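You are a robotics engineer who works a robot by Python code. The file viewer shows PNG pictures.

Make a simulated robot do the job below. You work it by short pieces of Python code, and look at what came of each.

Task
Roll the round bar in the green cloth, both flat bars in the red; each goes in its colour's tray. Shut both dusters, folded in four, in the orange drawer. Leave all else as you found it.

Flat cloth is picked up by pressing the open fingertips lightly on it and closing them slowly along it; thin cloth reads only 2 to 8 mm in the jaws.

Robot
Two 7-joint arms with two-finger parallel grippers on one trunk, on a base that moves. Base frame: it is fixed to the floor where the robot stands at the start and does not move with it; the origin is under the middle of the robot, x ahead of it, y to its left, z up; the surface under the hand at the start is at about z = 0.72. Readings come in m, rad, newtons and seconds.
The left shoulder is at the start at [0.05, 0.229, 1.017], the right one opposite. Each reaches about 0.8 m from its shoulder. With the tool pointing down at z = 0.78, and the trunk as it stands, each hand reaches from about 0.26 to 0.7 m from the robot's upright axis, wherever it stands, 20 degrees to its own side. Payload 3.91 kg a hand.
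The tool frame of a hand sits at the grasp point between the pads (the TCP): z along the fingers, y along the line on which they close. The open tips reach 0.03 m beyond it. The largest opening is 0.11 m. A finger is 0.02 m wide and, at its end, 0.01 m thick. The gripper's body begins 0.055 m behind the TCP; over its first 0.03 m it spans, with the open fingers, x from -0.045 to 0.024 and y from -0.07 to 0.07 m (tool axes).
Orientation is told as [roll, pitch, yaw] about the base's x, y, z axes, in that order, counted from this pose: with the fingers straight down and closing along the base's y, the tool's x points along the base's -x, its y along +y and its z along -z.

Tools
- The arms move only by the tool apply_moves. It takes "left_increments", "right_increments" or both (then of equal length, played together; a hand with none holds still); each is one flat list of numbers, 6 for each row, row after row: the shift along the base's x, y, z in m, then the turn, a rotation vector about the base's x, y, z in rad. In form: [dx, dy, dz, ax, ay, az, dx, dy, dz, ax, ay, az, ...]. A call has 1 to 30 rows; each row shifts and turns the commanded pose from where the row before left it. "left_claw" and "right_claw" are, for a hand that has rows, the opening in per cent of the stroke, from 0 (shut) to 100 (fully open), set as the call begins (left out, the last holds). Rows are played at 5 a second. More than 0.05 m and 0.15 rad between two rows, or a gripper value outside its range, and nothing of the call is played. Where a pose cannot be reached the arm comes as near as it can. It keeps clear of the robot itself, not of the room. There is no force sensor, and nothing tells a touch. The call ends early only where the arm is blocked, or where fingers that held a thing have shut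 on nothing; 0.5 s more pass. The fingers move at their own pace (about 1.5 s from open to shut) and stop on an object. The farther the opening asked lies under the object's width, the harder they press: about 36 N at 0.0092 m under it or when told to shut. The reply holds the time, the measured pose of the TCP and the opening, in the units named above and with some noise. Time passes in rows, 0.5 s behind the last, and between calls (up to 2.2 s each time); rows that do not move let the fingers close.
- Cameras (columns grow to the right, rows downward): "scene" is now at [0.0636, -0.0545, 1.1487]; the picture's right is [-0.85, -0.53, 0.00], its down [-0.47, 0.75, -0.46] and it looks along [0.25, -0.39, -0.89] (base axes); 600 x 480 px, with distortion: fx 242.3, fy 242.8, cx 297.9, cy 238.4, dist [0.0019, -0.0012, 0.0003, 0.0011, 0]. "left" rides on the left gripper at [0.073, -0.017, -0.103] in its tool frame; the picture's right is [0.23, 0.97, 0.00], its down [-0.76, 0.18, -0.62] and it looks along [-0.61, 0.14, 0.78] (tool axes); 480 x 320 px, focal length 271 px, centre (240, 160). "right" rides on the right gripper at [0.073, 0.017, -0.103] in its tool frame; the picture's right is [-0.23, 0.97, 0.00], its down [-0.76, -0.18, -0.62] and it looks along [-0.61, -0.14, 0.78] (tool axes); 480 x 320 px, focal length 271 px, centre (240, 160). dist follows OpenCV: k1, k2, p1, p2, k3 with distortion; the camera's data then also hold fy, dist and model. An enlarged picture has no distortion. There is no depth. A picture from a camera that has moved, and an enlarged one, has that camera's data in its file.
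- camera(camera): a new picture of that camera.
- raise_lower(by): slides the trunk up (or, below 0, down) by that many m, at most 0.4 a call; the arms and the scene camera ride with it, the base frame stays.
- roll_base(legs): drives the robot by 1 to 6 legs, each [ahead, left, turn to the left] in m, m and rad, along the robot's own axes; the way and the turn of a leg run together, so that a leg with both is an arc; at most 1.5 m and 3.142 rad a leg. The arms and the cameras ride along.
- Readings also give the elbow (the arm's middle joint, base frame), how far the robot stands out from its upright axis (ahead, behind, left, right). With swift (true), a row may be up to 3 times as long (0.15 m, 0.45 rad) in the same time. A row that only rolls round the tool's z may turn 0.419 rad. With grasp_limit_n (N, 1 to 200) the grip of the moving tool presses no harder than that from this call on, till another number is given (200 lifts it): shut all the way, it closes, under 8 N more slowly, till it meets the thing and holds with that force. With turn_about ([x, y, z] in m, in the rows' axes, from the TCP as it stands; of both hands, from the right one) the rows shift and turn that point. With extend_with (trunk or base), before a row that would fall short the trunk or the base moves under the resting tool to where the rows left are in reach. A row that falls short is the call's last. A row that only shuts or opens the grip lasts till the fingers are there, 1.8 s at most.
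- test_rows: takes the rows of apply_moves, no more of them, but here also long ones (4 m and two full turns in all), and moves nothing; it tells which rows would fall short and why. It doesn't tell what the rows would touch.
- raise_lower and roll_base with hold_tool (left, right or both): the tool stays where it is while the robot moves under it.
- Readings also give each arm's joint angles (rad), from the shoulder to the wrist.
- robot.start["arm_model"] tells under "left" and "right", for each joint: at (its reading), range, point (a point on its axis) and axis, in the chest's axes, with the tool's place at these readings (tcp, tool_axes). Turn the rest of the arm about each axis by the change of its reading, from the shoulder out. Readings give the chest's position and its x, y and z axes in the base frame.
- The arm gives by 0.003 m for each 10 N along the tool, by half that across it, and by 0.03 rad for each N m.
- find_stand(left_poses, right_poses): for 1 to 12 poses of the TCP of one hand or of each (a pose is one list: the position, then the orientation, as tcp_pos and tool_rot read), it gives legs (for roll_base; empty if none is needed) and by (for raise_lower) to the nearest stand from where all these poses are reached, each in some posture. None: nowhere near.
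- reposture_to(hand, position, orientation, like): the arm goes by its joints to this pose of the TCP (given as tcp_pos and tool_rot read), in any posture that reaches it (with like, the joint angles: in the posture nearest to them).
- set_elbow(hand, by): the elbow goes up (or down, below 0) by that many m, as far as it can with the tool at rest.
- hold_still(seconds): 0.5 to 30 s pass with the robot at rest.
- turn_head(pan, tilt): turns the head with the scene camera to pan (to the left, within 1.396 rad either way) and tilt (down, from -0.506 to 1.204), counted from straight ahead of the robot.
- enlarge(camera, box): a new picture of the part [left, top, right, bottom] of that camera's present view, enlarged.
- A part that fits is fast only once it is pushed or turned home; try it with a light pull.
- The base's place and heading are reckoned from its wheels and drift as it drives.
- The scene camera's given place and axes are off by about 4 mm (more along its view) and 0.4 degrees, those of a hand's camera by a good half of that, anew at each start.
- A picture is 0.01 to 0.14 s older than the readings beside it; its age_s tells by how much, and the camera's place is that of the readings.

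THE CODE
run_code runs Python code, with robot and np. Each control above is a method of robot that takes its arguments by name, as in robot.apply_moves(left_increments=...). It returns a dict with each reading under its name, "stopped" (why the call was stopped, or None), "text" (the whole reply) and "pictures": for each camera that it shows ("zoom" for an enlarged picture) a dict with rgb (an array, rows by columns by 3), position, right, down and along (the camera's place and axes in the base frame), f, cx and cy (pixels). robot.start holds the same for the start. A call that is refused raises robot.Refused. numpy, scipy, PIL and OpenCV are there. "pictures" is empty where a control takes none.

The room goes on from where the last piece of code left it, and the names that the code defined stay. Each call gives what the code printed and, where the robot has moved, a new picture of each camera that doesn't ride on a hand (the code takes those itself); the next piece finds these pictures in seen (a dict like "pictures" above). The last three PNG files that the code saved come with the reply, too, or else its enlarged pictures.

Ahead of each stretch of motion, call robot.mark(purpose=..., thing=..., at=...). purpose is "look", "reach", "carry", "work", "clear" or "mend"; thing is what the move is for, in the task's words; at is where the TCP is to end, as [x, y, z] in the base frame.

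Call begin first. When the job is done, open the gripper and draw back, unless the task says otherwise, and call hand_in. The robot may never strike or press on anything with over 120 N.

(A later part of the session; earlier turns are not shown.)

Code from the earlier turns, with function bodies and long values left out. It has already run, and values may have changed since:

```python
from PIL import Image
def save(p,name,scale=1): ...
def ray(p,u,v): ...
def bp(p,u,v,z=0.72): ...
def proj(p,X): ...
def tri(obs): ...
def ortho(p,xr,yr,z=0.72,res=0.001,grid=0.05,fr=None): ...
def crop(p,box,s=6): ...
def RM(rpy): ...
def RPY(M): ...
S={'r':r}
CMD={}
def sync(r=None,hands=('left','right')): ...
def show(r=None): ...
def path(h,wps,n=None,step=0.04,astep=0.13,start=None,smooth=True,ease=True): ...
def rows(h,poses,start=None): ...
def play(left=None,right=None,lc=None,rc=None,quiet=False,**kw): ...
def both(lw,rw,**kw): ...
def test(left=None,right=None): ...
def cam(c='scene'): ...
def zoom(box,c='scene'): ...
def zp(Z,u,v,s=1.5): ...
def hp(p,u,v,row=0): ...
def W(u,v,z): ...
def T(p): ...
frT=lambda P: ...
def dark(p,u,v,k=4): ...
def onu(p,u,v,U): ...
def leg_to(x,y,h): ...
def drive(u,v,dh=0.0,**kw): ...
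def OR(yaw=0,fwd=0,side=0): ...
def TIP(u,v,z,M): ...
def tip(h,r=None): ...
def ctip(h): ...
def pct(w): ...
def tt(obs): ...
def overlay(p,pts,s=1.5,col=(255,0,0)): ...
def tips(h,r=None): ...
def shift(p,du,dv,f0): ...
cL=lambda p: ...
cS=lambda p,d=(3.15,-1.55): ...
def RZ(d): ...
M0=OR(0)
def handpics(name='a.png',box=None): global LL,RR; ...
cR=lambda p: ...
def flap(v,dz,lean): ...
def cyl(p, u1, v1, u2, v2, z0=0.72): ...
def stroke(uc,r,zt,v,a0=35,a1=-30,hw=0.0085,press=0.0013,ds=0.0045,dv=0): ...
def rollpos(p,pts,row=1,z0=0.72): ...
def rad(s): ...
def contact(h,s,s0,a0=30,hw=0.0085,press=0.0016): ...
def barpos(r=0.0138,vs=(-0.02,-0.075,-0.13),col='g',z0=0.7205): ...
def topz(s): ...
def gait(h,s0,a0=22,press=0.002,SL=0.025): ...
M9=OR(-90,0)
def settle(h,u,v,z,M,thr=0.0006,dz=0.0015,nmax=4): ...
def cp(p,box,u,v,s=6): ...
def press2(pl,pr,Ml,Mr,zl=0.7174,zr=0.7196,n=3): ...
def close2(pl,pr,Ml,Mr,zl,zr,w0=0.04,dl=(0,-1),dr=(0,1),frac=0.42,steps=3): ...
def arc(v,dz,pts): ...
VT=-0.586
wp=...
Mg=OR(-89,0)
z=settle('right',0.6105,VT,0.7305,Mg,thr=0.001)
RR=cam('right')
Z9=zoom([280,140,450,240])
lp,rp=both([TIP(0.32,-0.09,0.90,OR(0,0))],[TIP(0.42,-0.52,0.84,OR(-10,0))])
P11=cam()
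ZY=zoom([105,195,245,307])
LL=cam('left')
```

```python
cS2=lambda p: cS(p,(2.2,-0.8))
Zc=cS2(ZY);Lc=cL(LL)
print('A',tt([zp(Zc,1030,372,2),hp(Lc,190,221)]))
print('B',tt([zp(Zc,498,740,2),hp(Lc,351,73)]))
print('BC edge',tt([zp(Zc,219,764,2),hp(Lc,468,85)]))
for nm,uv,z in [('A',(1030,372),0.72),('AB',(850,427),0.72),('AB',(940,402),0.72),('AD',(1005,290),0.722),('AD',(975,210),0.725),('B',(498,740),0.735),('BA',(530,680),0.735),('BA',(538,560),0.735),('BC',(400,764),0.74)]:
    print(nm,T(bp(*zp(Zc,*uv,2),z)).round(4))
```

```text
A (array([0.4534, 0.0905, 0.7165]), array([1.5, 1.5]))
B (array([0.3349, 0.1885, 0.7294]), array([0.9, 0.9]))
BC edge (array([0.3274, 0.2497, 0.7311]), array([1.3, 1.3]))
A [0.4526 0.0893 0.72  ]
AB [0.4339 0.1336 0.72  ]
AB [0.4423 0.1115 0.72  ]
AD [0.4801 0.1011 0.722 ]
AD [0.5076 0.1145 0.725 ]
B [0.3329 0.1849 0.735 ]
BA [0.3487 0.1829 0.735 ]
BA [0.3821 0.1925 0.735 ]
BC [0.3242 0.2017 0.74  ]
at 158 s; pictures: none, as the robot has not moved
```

```python
MA=OR(-67,0)
robot.mark(purpose="reach",thing="yellow duster",at=list(TIP(0.469,0.111,0.72,MA)[0]))
rp=path('right',[TIP(0.455,0.03,0.80,OR(-48)),TIP(0.468,0.11,0.745,MA)])
print(test(None,rp))
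play(None,rp,rc=pct(0.03))
RR=cam('right'); 
def padq(h,u,v,z,M,w):
    p=W(u,v,z); return [p+M@np.array([0.01*sx,sy*(w/2+o),0]) for sy in(-1,1) for sx in(-1,1) for o in (0,0.01)]
overlay(cR(RR),padq('right',0.469,0.111,0.722,MA,0.03),2,(255,0,255)).save('a.png')
Image.fromarray(ortho(cR(RR),(0.40,0.56),(0.0,0.2),z=0.722,res=0.00025,grid=0.02,fr=frT)).save('b.png')
```

```text
right hand would fall short: row 9 (row 9: joint 2 at its end (1 is at the shoulder); short by 0.022 m and 0.07 rad; no clear posture reaches the last pose from here; it does with the base 0.1 m ahead and 0.0 to the left; it does with the tool turned by [0.227, -0.14, 0.0] rad about the base axes; with extend_with the robot looks for a place from which the rows are in reach)
t 160.1 stopped None
left [0.3588 0.1895 0.9298] [-0.003  0.    -0.196] w 0.0399 elb [0.185 0.422 1.039] err [0.  0.4 0. ] q [ 1.94  1.44 -1.58  2.22  1.84 -1.82  0.8 ]
right [0.4745 0.0088 0.7888] [ 0.002 -0.003 -1.281] w 0.0297 elb [ 0.288 -0.227  0.991] err [ -5.7 -14.3  13.8] q [ 1.48 -0.41 -1.57  0.74 -1.66  1.54 -0.89]
base [-0.0154, -0.0845, -0.177] chest [-0.0158, -0.084, 1.0169]
at 160 s; pictures: scene, a.png, b.png
```

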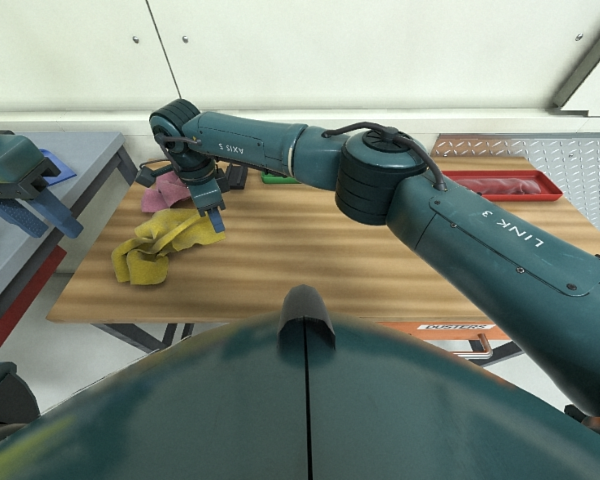

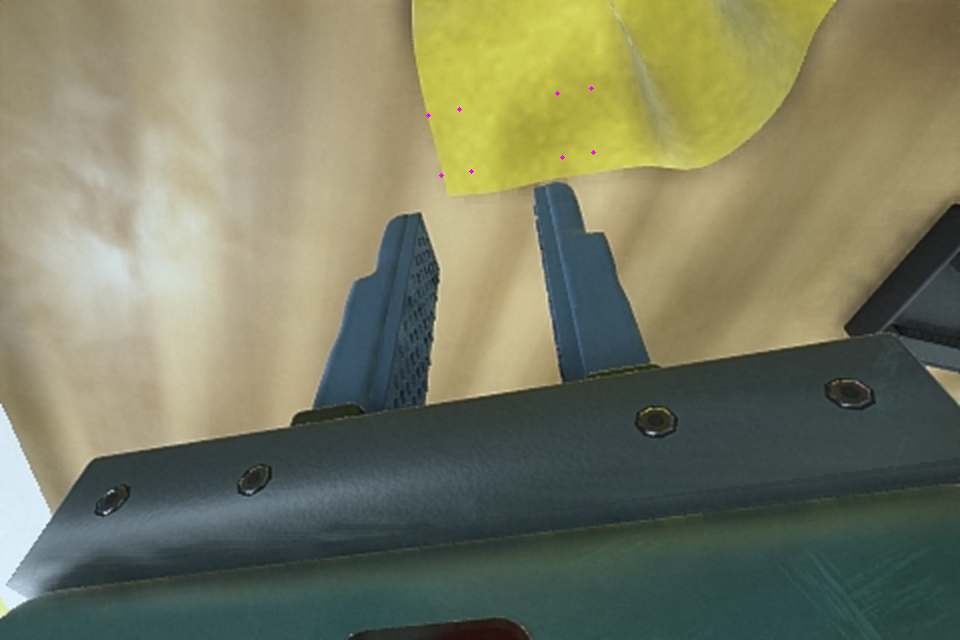

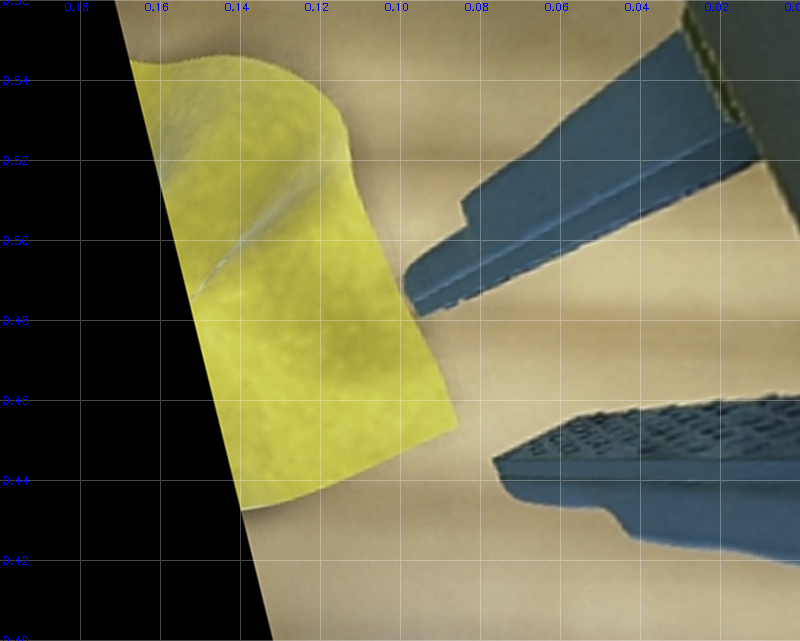

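```python
print(S['r']['text'][:400])
sync()
r=drive(0.0,-0.02,hold_tool='right')
print(r['text'][:200])
RR=cam('right')
Image.fromarray(ortho(cR(RR),(0.40,0.56),(0.0,0.2),z=0.722,res=0.00025,grid=0.02,fr=frT)).save('b.png')
def safe(left=None,right=None):
    for i in range(1):
        t=test(left[:30] if left else None,right[:30] if right else None)
        if not t.startswith('every'): raise RuntimeError(t)
    return True
```

```text
t: 160.1
left_tcp_pos: [0.3588, 0.1895, 0.9298]
left_tool_rot: [-0.003, 0.0, -0.196]
left_gripper_width: 0.0399
left_joint angles: [1.941, 1.436, -1.578, 2.217, 1.836, -1.824, 0.799]
left_elbow: [0.1849, 0.422, 1.0391]
right_tcp_pos: [0.4745, 0.0088, 0.7888]
right_tool_rot: [0.002, -0.003, -1.281]
right_gripper_width: 0.0297
right_joint angles: [1.477, -0.414, -1.566, 0.735, -1.663, 1.536, -0.89]

leg [-2.2197970606395554e-05, 0.06589201532448183, -0.005724094579423994]
t 162.0 stopped None
left [0.3719 0.2526 0.9299] [-0.005  0.    -0.199] w 0.0399 elb [0.199 0.485 1.039] err [0. 0. 0.] q [ 1.94  1.44 -1.58  2.22  1.84 -1.82  0.8 ]
right [0.4748 0.0084 0.7891] [ 0.002 -0.003 -1.284] w 0.0297 elb [ 0.313 -0.245  0.989] err [0. 0. 0.] q [ 1.48 -0.15 -1.57  1.1  -1.66  1.54 -0.79]
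base [-0.001, -0.02, -0.183] chest [-0.0039, -0.0197, 1.0169]
t: 162.0
left_tcp_pos: [0.3719, 0.2526, 0.9299]
left_tool_rot: [-0.005, 0.0, -0.199]
left_gripper_width: 0.0399
left_joint angles: [1.941, 1.436, -1.578, 2.217, 1.836, -1.824, 0.798]
left_elbow: [0.19
at 162 s; pictures: scene, b.png
```

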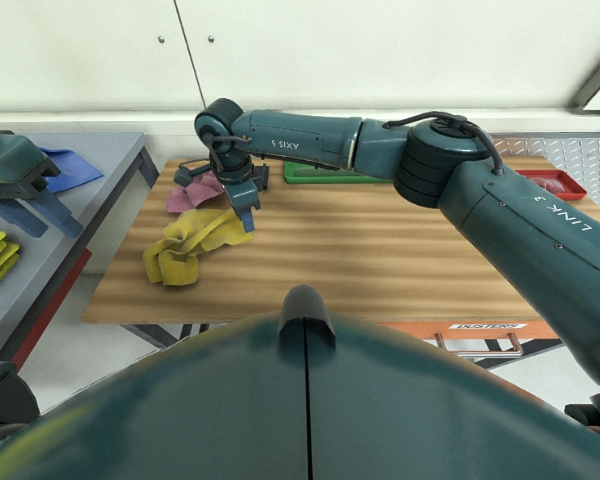

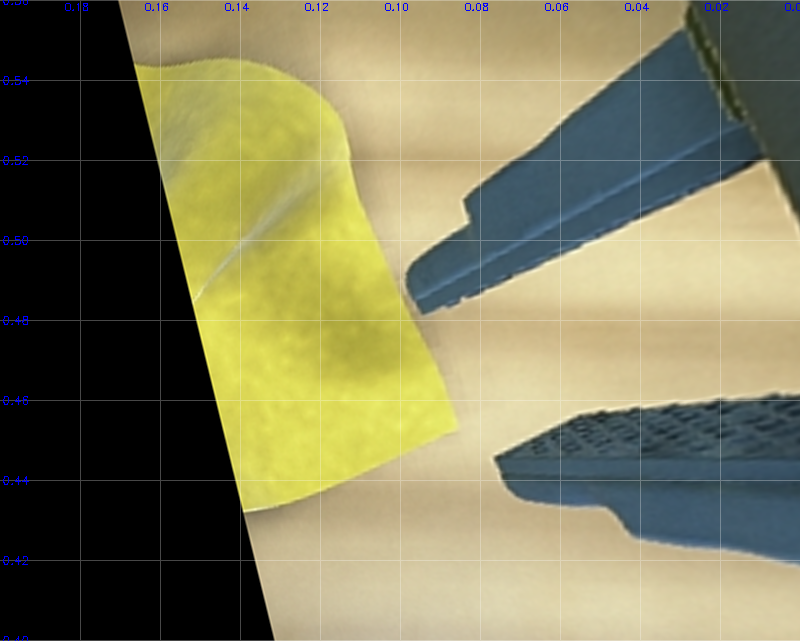

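```python
pA=(0.4695,0.107)
rp=path('right',[TIP(pA[0],pA[1],0.735,MA)],step=0.02); safe(None,rp+[TIP(pA[0],pA[1],0.72,MA)])
play(None,rp,quiet=True)
robot.mark(purpose="work",thing="yellow duster",at=list(TIP(pA[0],pA[1],0.72,MA)[0]))
zl,zr=press2(None,pA,None,MA,zr=0.7205,n=2)
close2(None,pA,None,MA,zl,zr,w0=0.03,frac=0,steps=2)
RR=zoom([90,20,390,220],'right'); save(RR,'a.png',2)
```

```text
press 0.7174 1.2 0.7205 1.4
widths 0.0399 0.0
at 170 s; pictures: scene, a.png
```

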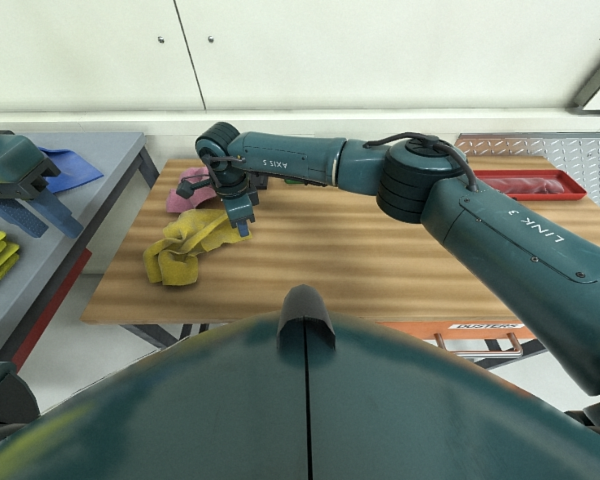

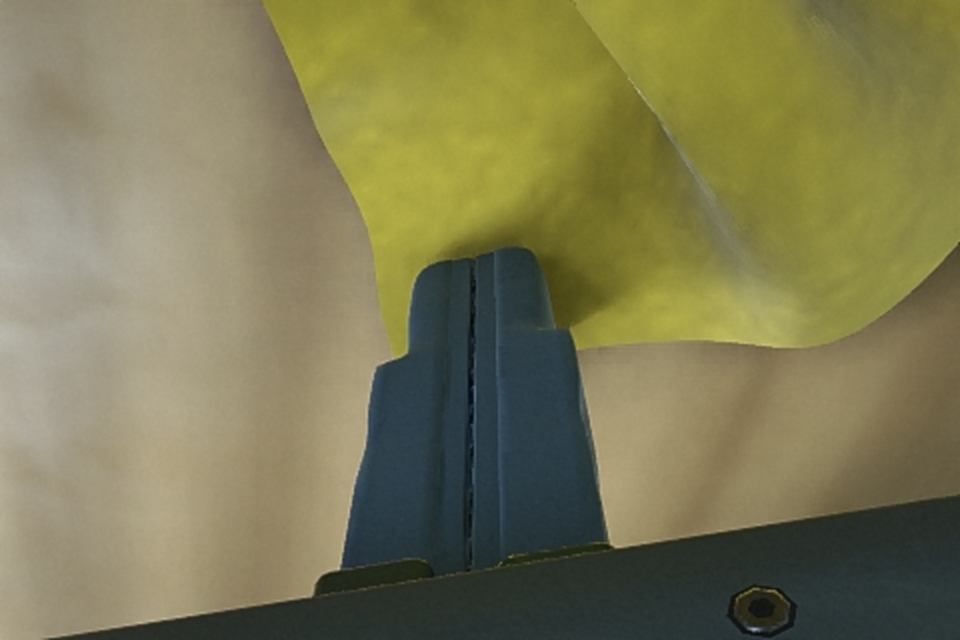

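```python
robot.mark(purpose="mend",thing="yellow duster",at=list(TIP(0.479,0.111,0.72,MA)[0]))
play(None,[TIP(0.472,0.108,0.73,MA)],quiet=True)
play(None,[TIP(0.478,0.11,0.734,MA)],rc=pct(0.05))
RR=cam('right')
Image.fromarray(ortho(cR(RR),(0.40,0.56),(0.0,0.2),z=0.722,res=0.00025,grid=0.02,fr=frT)).save('b.png')
```

```text
t 171.1 stopped None
left [0.3715 0.2521 0.93  ] [-0.004  0.    -0.199] w 0.0399 elb [0.199 0.485 1.039] err [-0.4 -0.5  0.1] q [ 1.94  1.44 -1.58  2.22  1.84 -1.82  0.8 ]
right [0.49   0.0209 0.7641] [ 0.002 -0.004 -1.354] w 0.0502 elb [ 0.31  -0.218  0.978] err [-0.  -0.4  0.1] q [ 1.44 -0.23 -1.6   0.94 -1.68  1.5  -0.79]
base [-0.0011, -0.0204, -0.183] chest [-0.004, -0.0201, 1.0169]
at 171 s; pictures: scene, b.png
```

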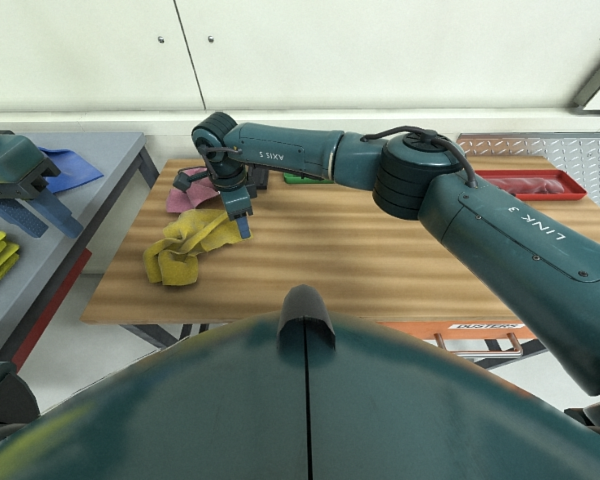

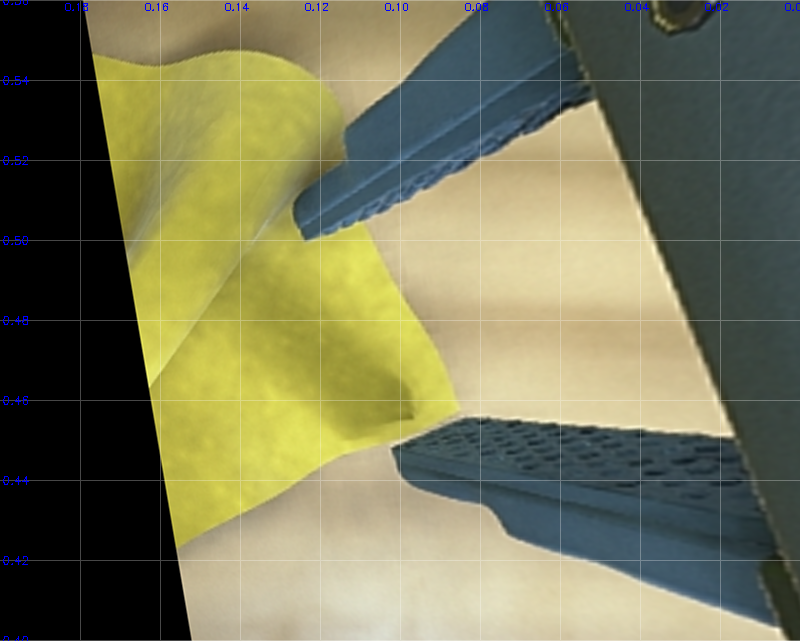

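```python
pA=(0.4845,0.113)
zr=0.7197
play(None,path('right',[TIP(pA[0],pA[1],zr,MA)],n=2),quiet=True); print(tip('right'))
for w in (0.04,0.03,0.02):
    play(None,[CMD['right']],rc=pct(w),quiet=True); print(S['r']['right_gripper_width'],tip('right'))
RR=zoom([90,20,390,220],'right'); save(RR,'a.png',2)
```

```text
[0.48481108 0.11267243 0.72210037]
0.0403 [0.48498517 0.11308239 0.72210043]
0.0281 [0.48517074 0.11271427 0.72210019]
0.0201 [0.48526984 0.11305078 0.72210043]
at 179 s; pictures: scene, a.png
```

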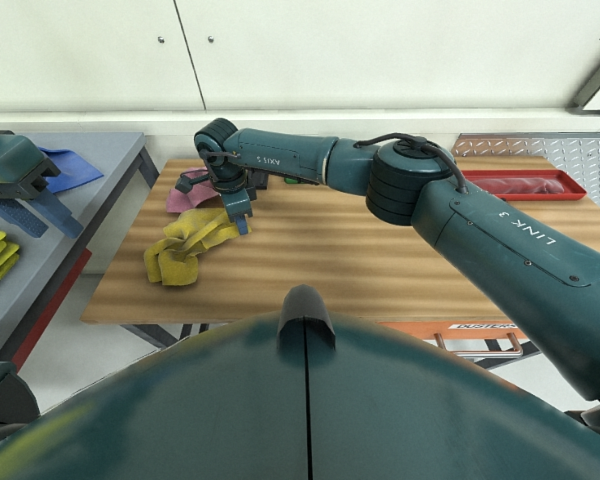

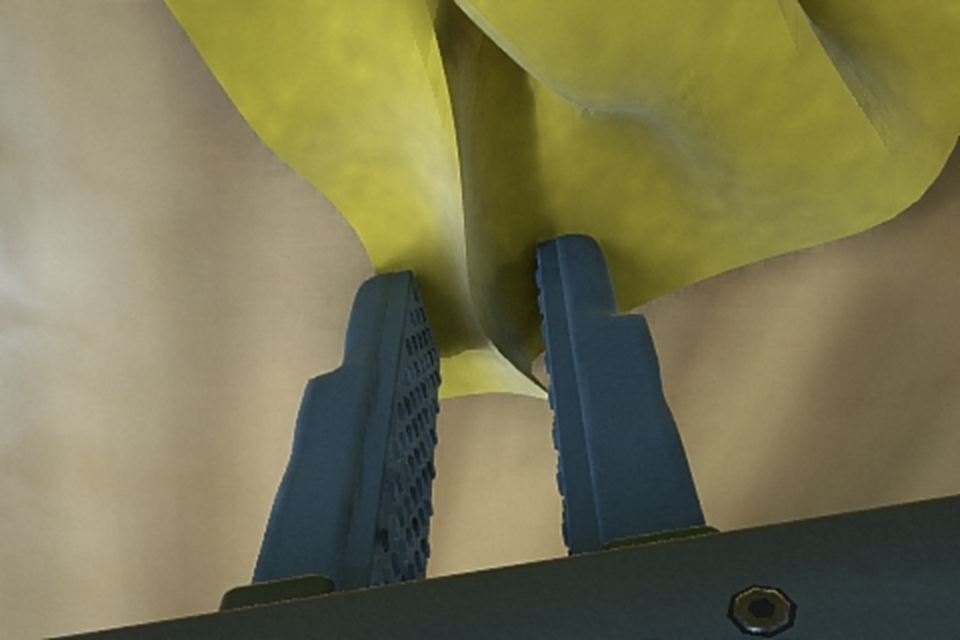

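```python
play(None,[TIP(pA[0],pA[1],0.7205,MA)],rc=pct(0.009),quiet=True)
play(None,[CMD['right']],rc=0,quiet=True); print(S['r']['right_gripper_width'])
if S['r']['right_gripper_width']>0.001:
    robot.mark(purpose="reach",thing="yellow duster",at=list(TIP(0.35,0.222,0.718,M0)[0]))
    lp,rp=both([TIP(0.335,0.26,0.82,M0),TIP(0.345,0.222,0.765,M0)],[TIP(0.483,0.095,0.742,MA),TIP(0.47,0.03,0.75,OR(-70))],step=0.025)
    safe(lp,rp); play(lp,rp,lc=pct(0.05))
    LL=cam('left'); save(LL,'a.png',2)
    ZY=zoom([125,185,305,329]); save(ZY,'b.png',1.8)
```

```text
0.0026
t 182.8 stopped None
left [0.3787 0.1554 0.7947] [ 0.003  0.004 -0.187] w 0.0498 elb [0.283 0.437 1.024] err [-0.9 -0.2 -0.3] q [ 1.63  1.13 -1.77  2.26  1.5  -1.45  1.12]
right [ 0.4672 -0.0561  0.7799] [ 0.002  0.    -1.405] w 0.0026 elb [ 0.307 -0.311  0.986] err [-0.4 -0.2 -0.1] q [ 1.47  0.06 -1.59  1.32 -1.67  1.52 -0.66]
base [-0.0011, -0.0203, -0.183] chest [-0.004, -0.02, 1.0189]
at 183 s; pictures: scene, a.png, b.png
```

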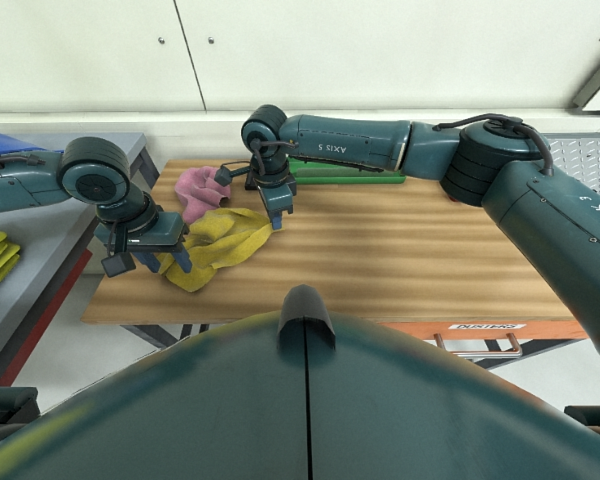

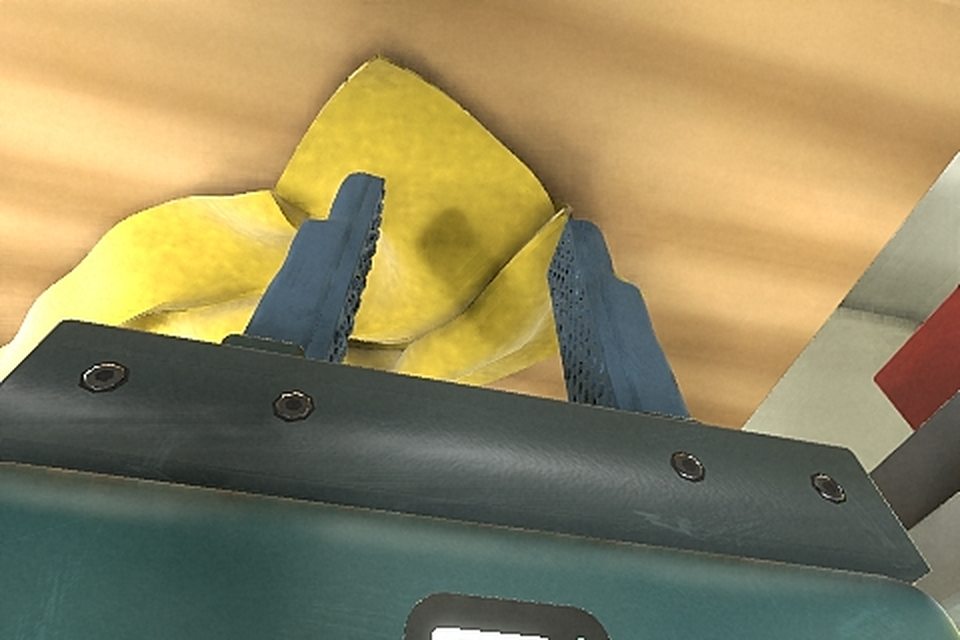

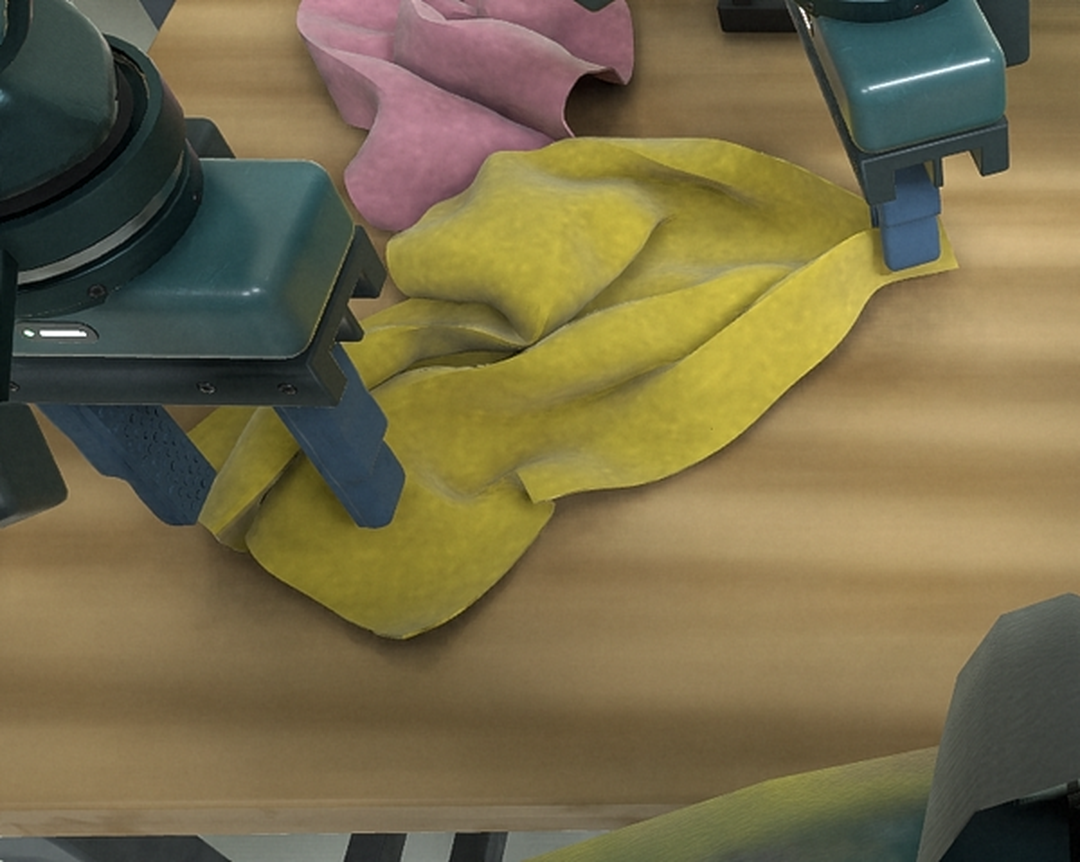

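```python
Zc=cS2(ZY);Lc=cL(LL)
print('B',tt([zp(Zc,400,640,1.8),hp(Lc,378,57)]))
print('BA',tt([zp(Zc,553,503,1.8),hp(Lc,275,190)]))
print('BC',tt([zp(Zc,247,548,1.8),hp(Lc,555,208)]))
Image.fromarray(ortho(Lc,(0.28,0.44),(0.10,0.30),z=0.728,res=0.00025,grid=0.02,fr=frT)).save('b.png')
```

```text
B (array([0.3135, 0.1882, 0.7337]), array([0.2, 0.2]))
BA (array([0.371 , 0.1556, 0.7186]), array([1.8, 1.8]))
BC (array([0.3497, 0.2524, 0.7281]), array([0.2, 0.2]))
at 183 s; pictures: b.png
```

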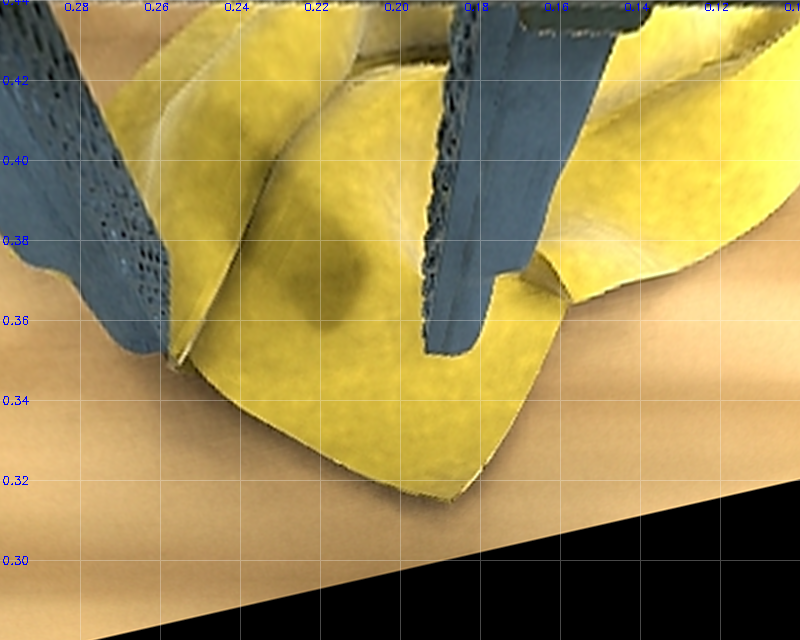

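```python
MB=OR(-28,0); pB=(0.3415,0.2070)
robot.mark(purpose="work",thing="yellow duster",at=list(TIP(pB[0],pB[1],0.717,MB)[0]))
lp=path('left',[TIP(pB[0],pB[1],0.745,MB),TIP(pB[0],pB[1],0.7168,MB)],step=0.014); safe(lp)
play(lp,lc=pct(0.045),quiet=True); print(tip('left'))
LL=zoom([90,20,390,220],'left'); save(LL,'a.png',2)
```

```text
[0.34068769 0.20665802 0.72030121]
at 185 s; pictures: scene, a.png
```

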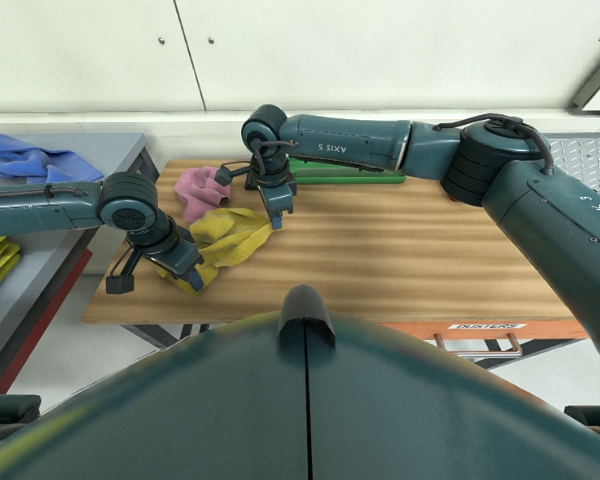

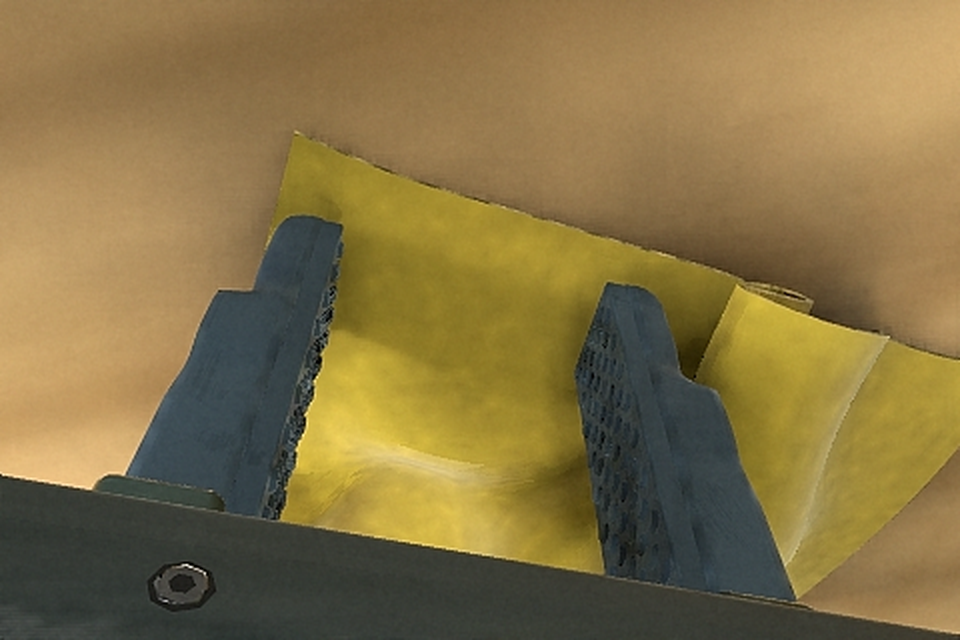

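```python
for w in (0.034,0.022,0.010,0.0):
    play([TIP(pB[0],pB[1],0.7178,MB)],lc=pct(w),quiet=True); print(S['r']['left_gripper_width'],tip('left'))
LL=zoom([90,20,390,220],'left'); save(LL,'a.png',2)
```

```text
0.0323 [0.34180517 0.20683656 0.72030205]
0.0198 [0.34176126 0.20719887 0.72040127]
0.0099 [0.3418636  0.20734191 0.72050111]
0.0026 [0.34148626 0.20619457 0.72020121]
at 192 s; pictures: scene, a.png
```

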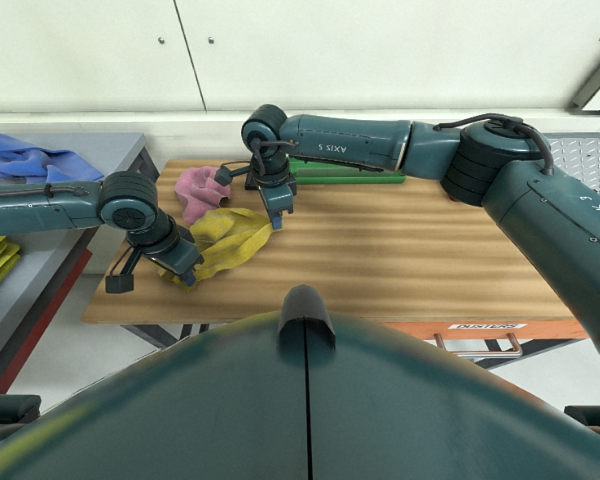

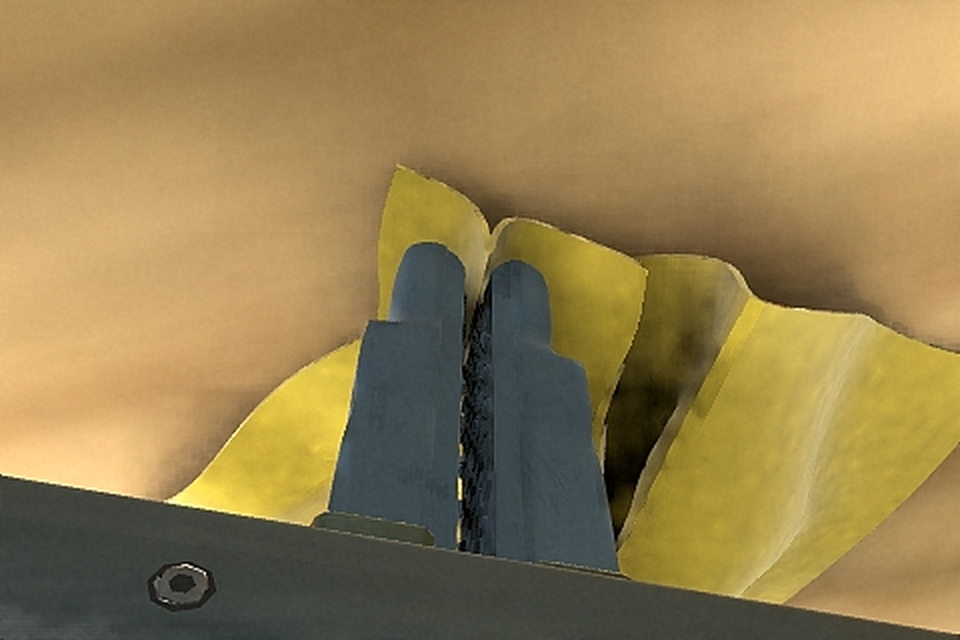

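```python
robot.mark(purpose="work",thing="yellow duster",at=list(TIP(0.33,-0.01,1.03,M9)[0]))
lw=[TIP(0.342,0.195,0.77,OR(-36)),TIP(0.345,0.10,0.90,OR(-68)),TIP(0.34,0.0,1.03,M9)]
rw=[TIP(0.45,0.0,0.79,OR(-73)),TIP(0.39,-0.125,0.905,OR(-82)),TIP(0.34,-0.232,1.033,M9)]
lp,rp=both(lw,rw,step=0.035)
print(len(lp),np.round([np.linalg.norm(a[0]-b[0]) for a,b in zip(lp,rp)],3))
safe(lp,rp); play(lp,rp)
ZY=zoom([180,60,480,330]); save(ZY,'b.png',1.6)
```

```text
14 [0.222 0.224 0.226 0.228 0.228 0.228 0.227 0.228 0.229 0.23  0.231 0.232
 0.232 0.232]
t 195.4 stopped None
left [ 0.3338 -0.0625  1.0608] [ 0.     0.003 -1.75 ] w 0.0026 elb [0.352 0.227 1.176] err [-0.5 -0.7  0.8] q [ 2.12  0.32 -1.42  1.72  2.15 -1.79 -0.06]
right [ 0.2918 -0.2906  1.0629] [ 0.     0.002 -1.752] w 0.0026 elb [ 0.118 -0.512  1.147] err [-0.4 -0.7 -0.1] q [ 2.26  0.91 -1.57  1.96 -0.96  1.89 -0.42]
base [-0.0011, -0.0204, -0.183] chest [-0.0034, -0.0202, 1.0165]
at 196 s; pictures: scene, b.png
```

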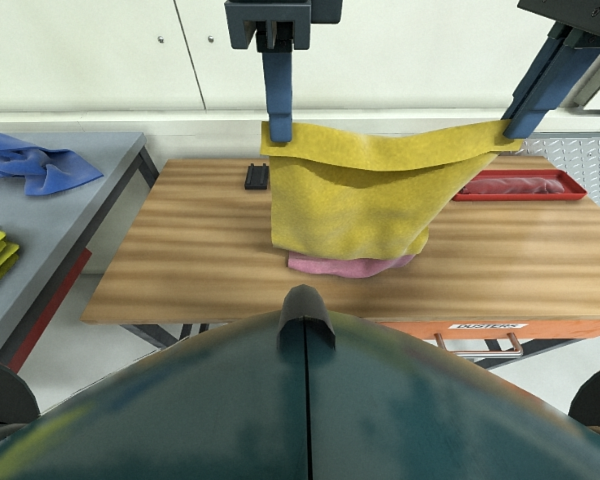

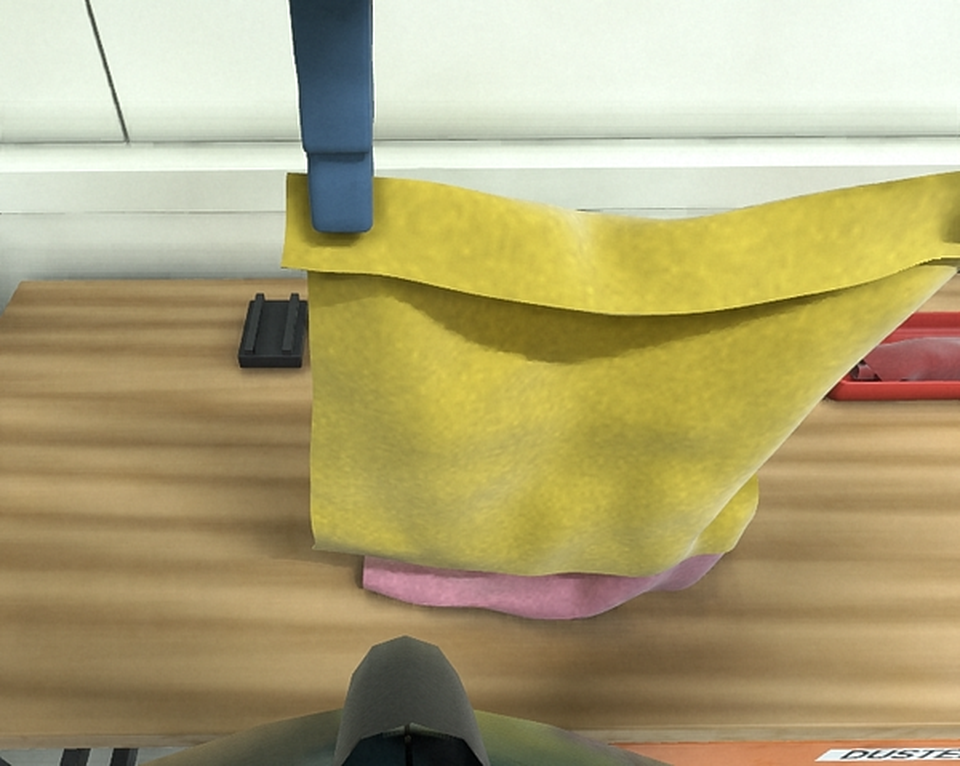

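```python
handpics('a.png')
ZY=zoom([260,200,450,310]); save(ZY,'b.png',1.8)
```

```text
at 197 s; pictures: a.png, b.png
```

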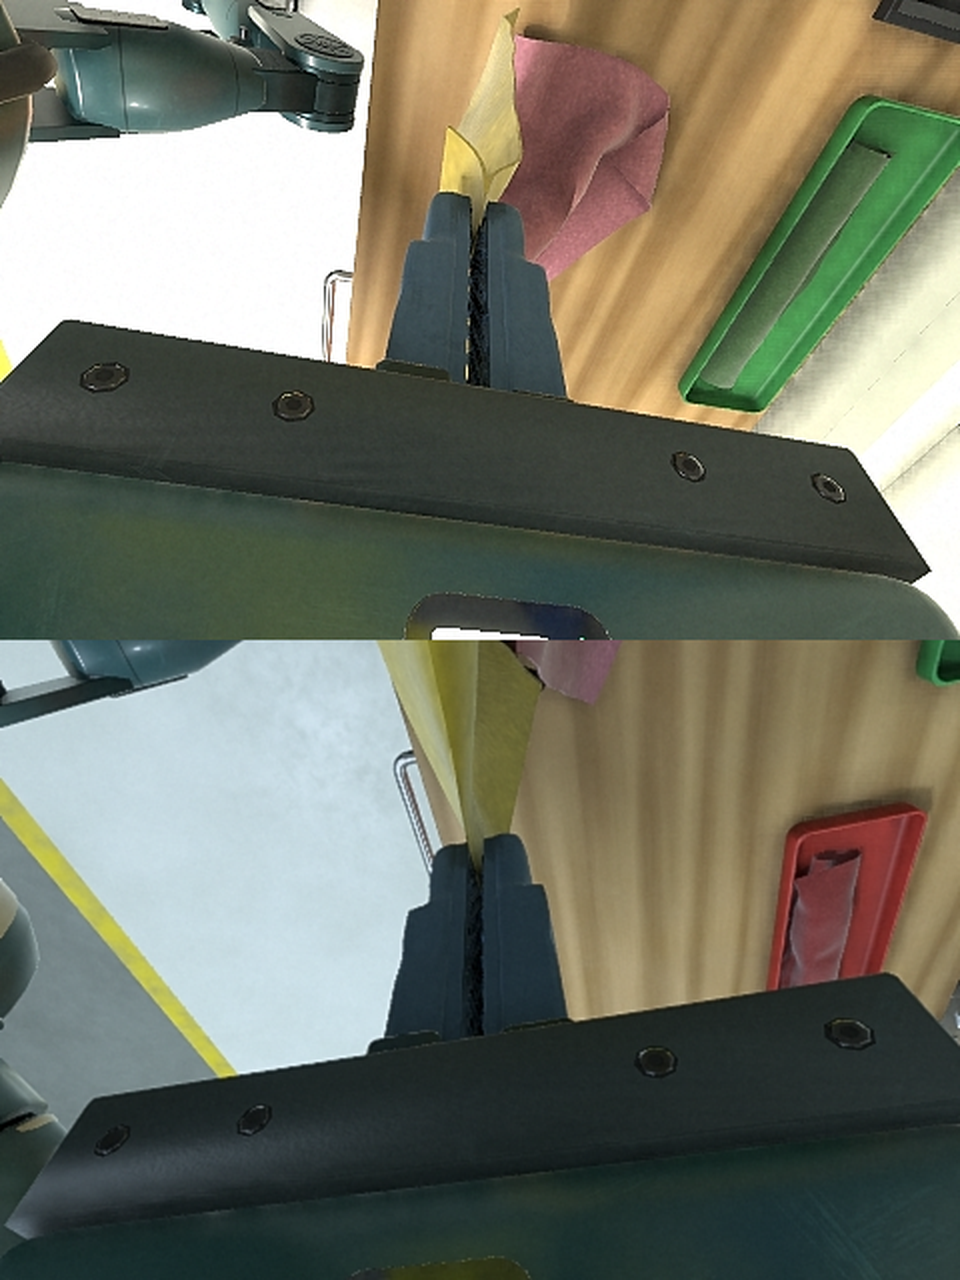

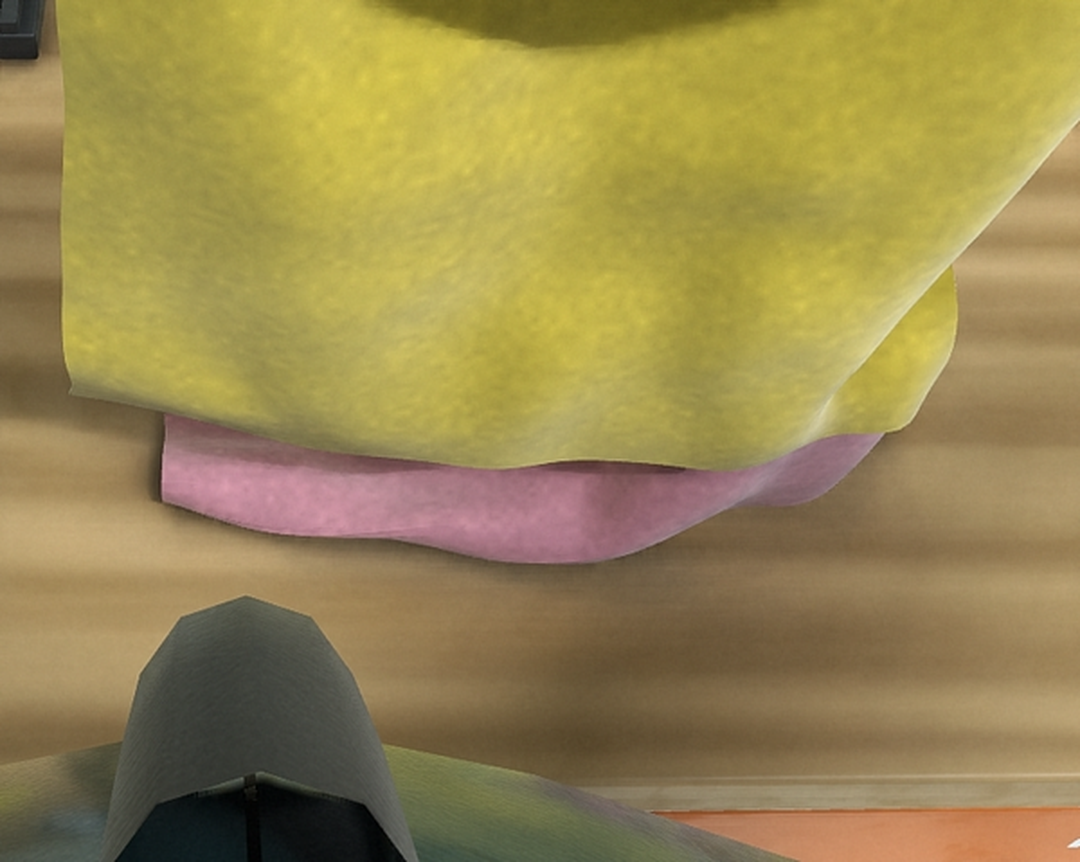

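```python
robot.mark(purpose="mend",thing="yellow duster",at=list(TIP(0.325,-0.08,1.075,M9)[0]))
Mh=OR(-90,10)
lp,rp=both([TIP(0.33,-0.075,1.075,Mh)],[TIP(0.33,-0.312,1.078,Mh)],step=0.02)
safe(lp,rp); play(lp,rp)
handpics('a.png')
ZY=zoom([260,130,520,330]); save(ZY,'b.png',1.8)
```

```text
t 199.1 stopped None
left [ 0.305  -0.1334  1.1045] [ 0.176  0.002 -1.751] w 0.0026 elb [0.323 0.159 1.216] err [-0.8 -0.6 -0. ] q [ 2.25  0.08 -1.38  1.55  2.09 -1.79  0.01]
right [ 0.2629 -0.3662  1.1073] [ 0.174  0.002 -1.754] w 0.0026 elb [ 0.054 -0.539  1.13 ] err [ 0.2 -0.4 -0.2] q [ 2.41  1.13 -1.56  1.96 -1.03  2.01 -0.61]
base [-0.0011, -0.0203, -0.183] chest [-0.0036, -0.0201, 1.0166]
at 200 s; pictures: scene, a.png, b.png
```

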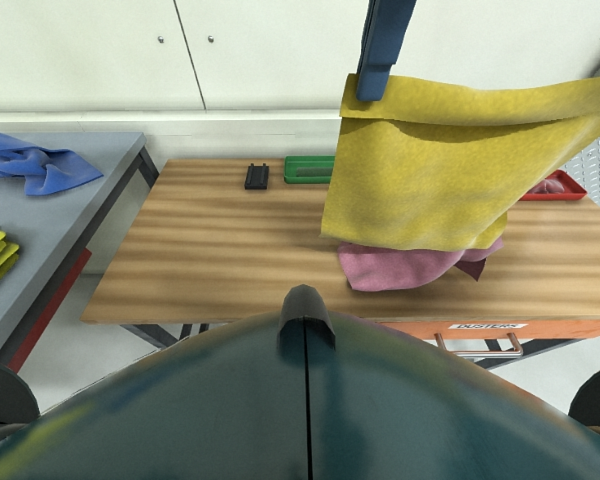

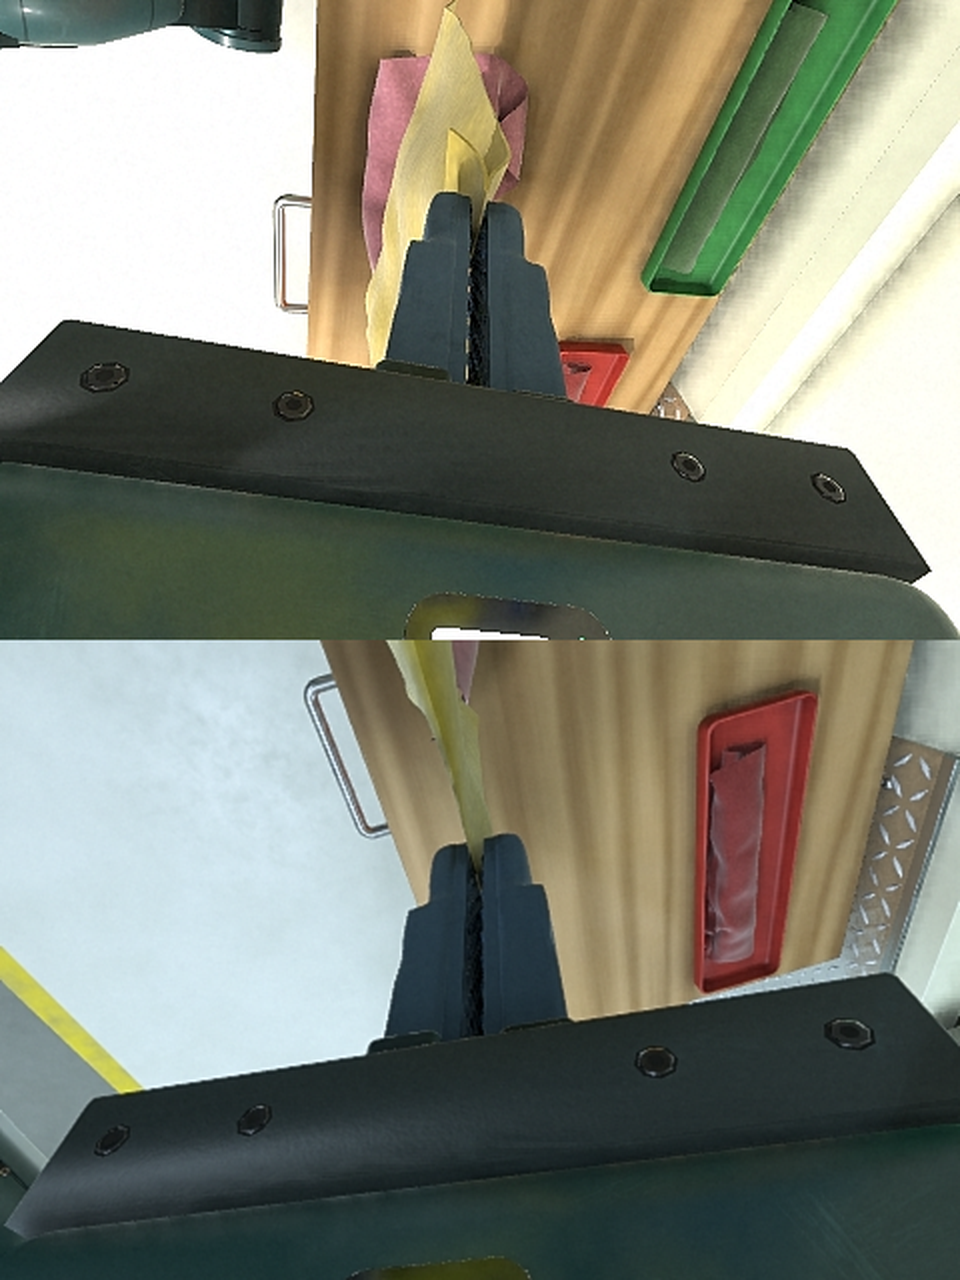

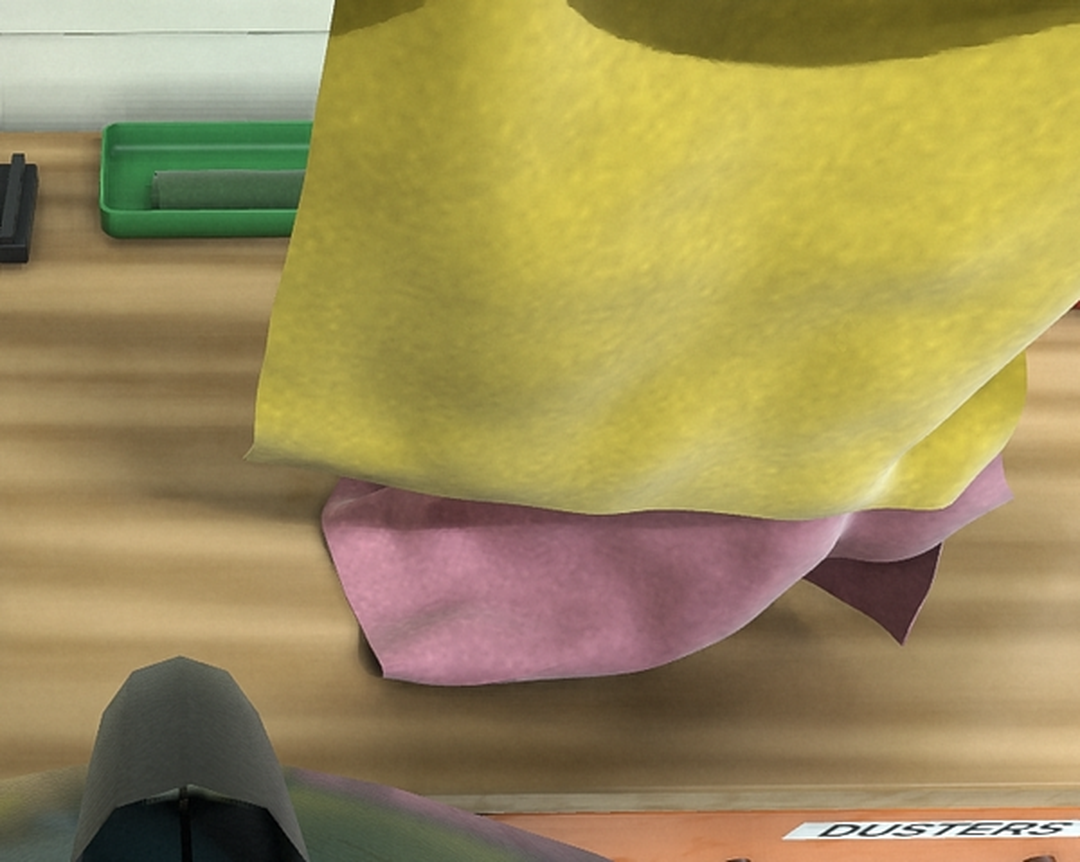

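```python
ZY=zoom([430,205,520,285]); save(ZY,'b.png',1.8)
ZR=zoom([170,0,290,80],'right'); save(ZR,'a.png',2)
ZL=zoom([160,0,310,140],'left'); save(ZL,'c.png',2)
```

```text
at 200 s; pictures: b.png, a.png, c.png
```

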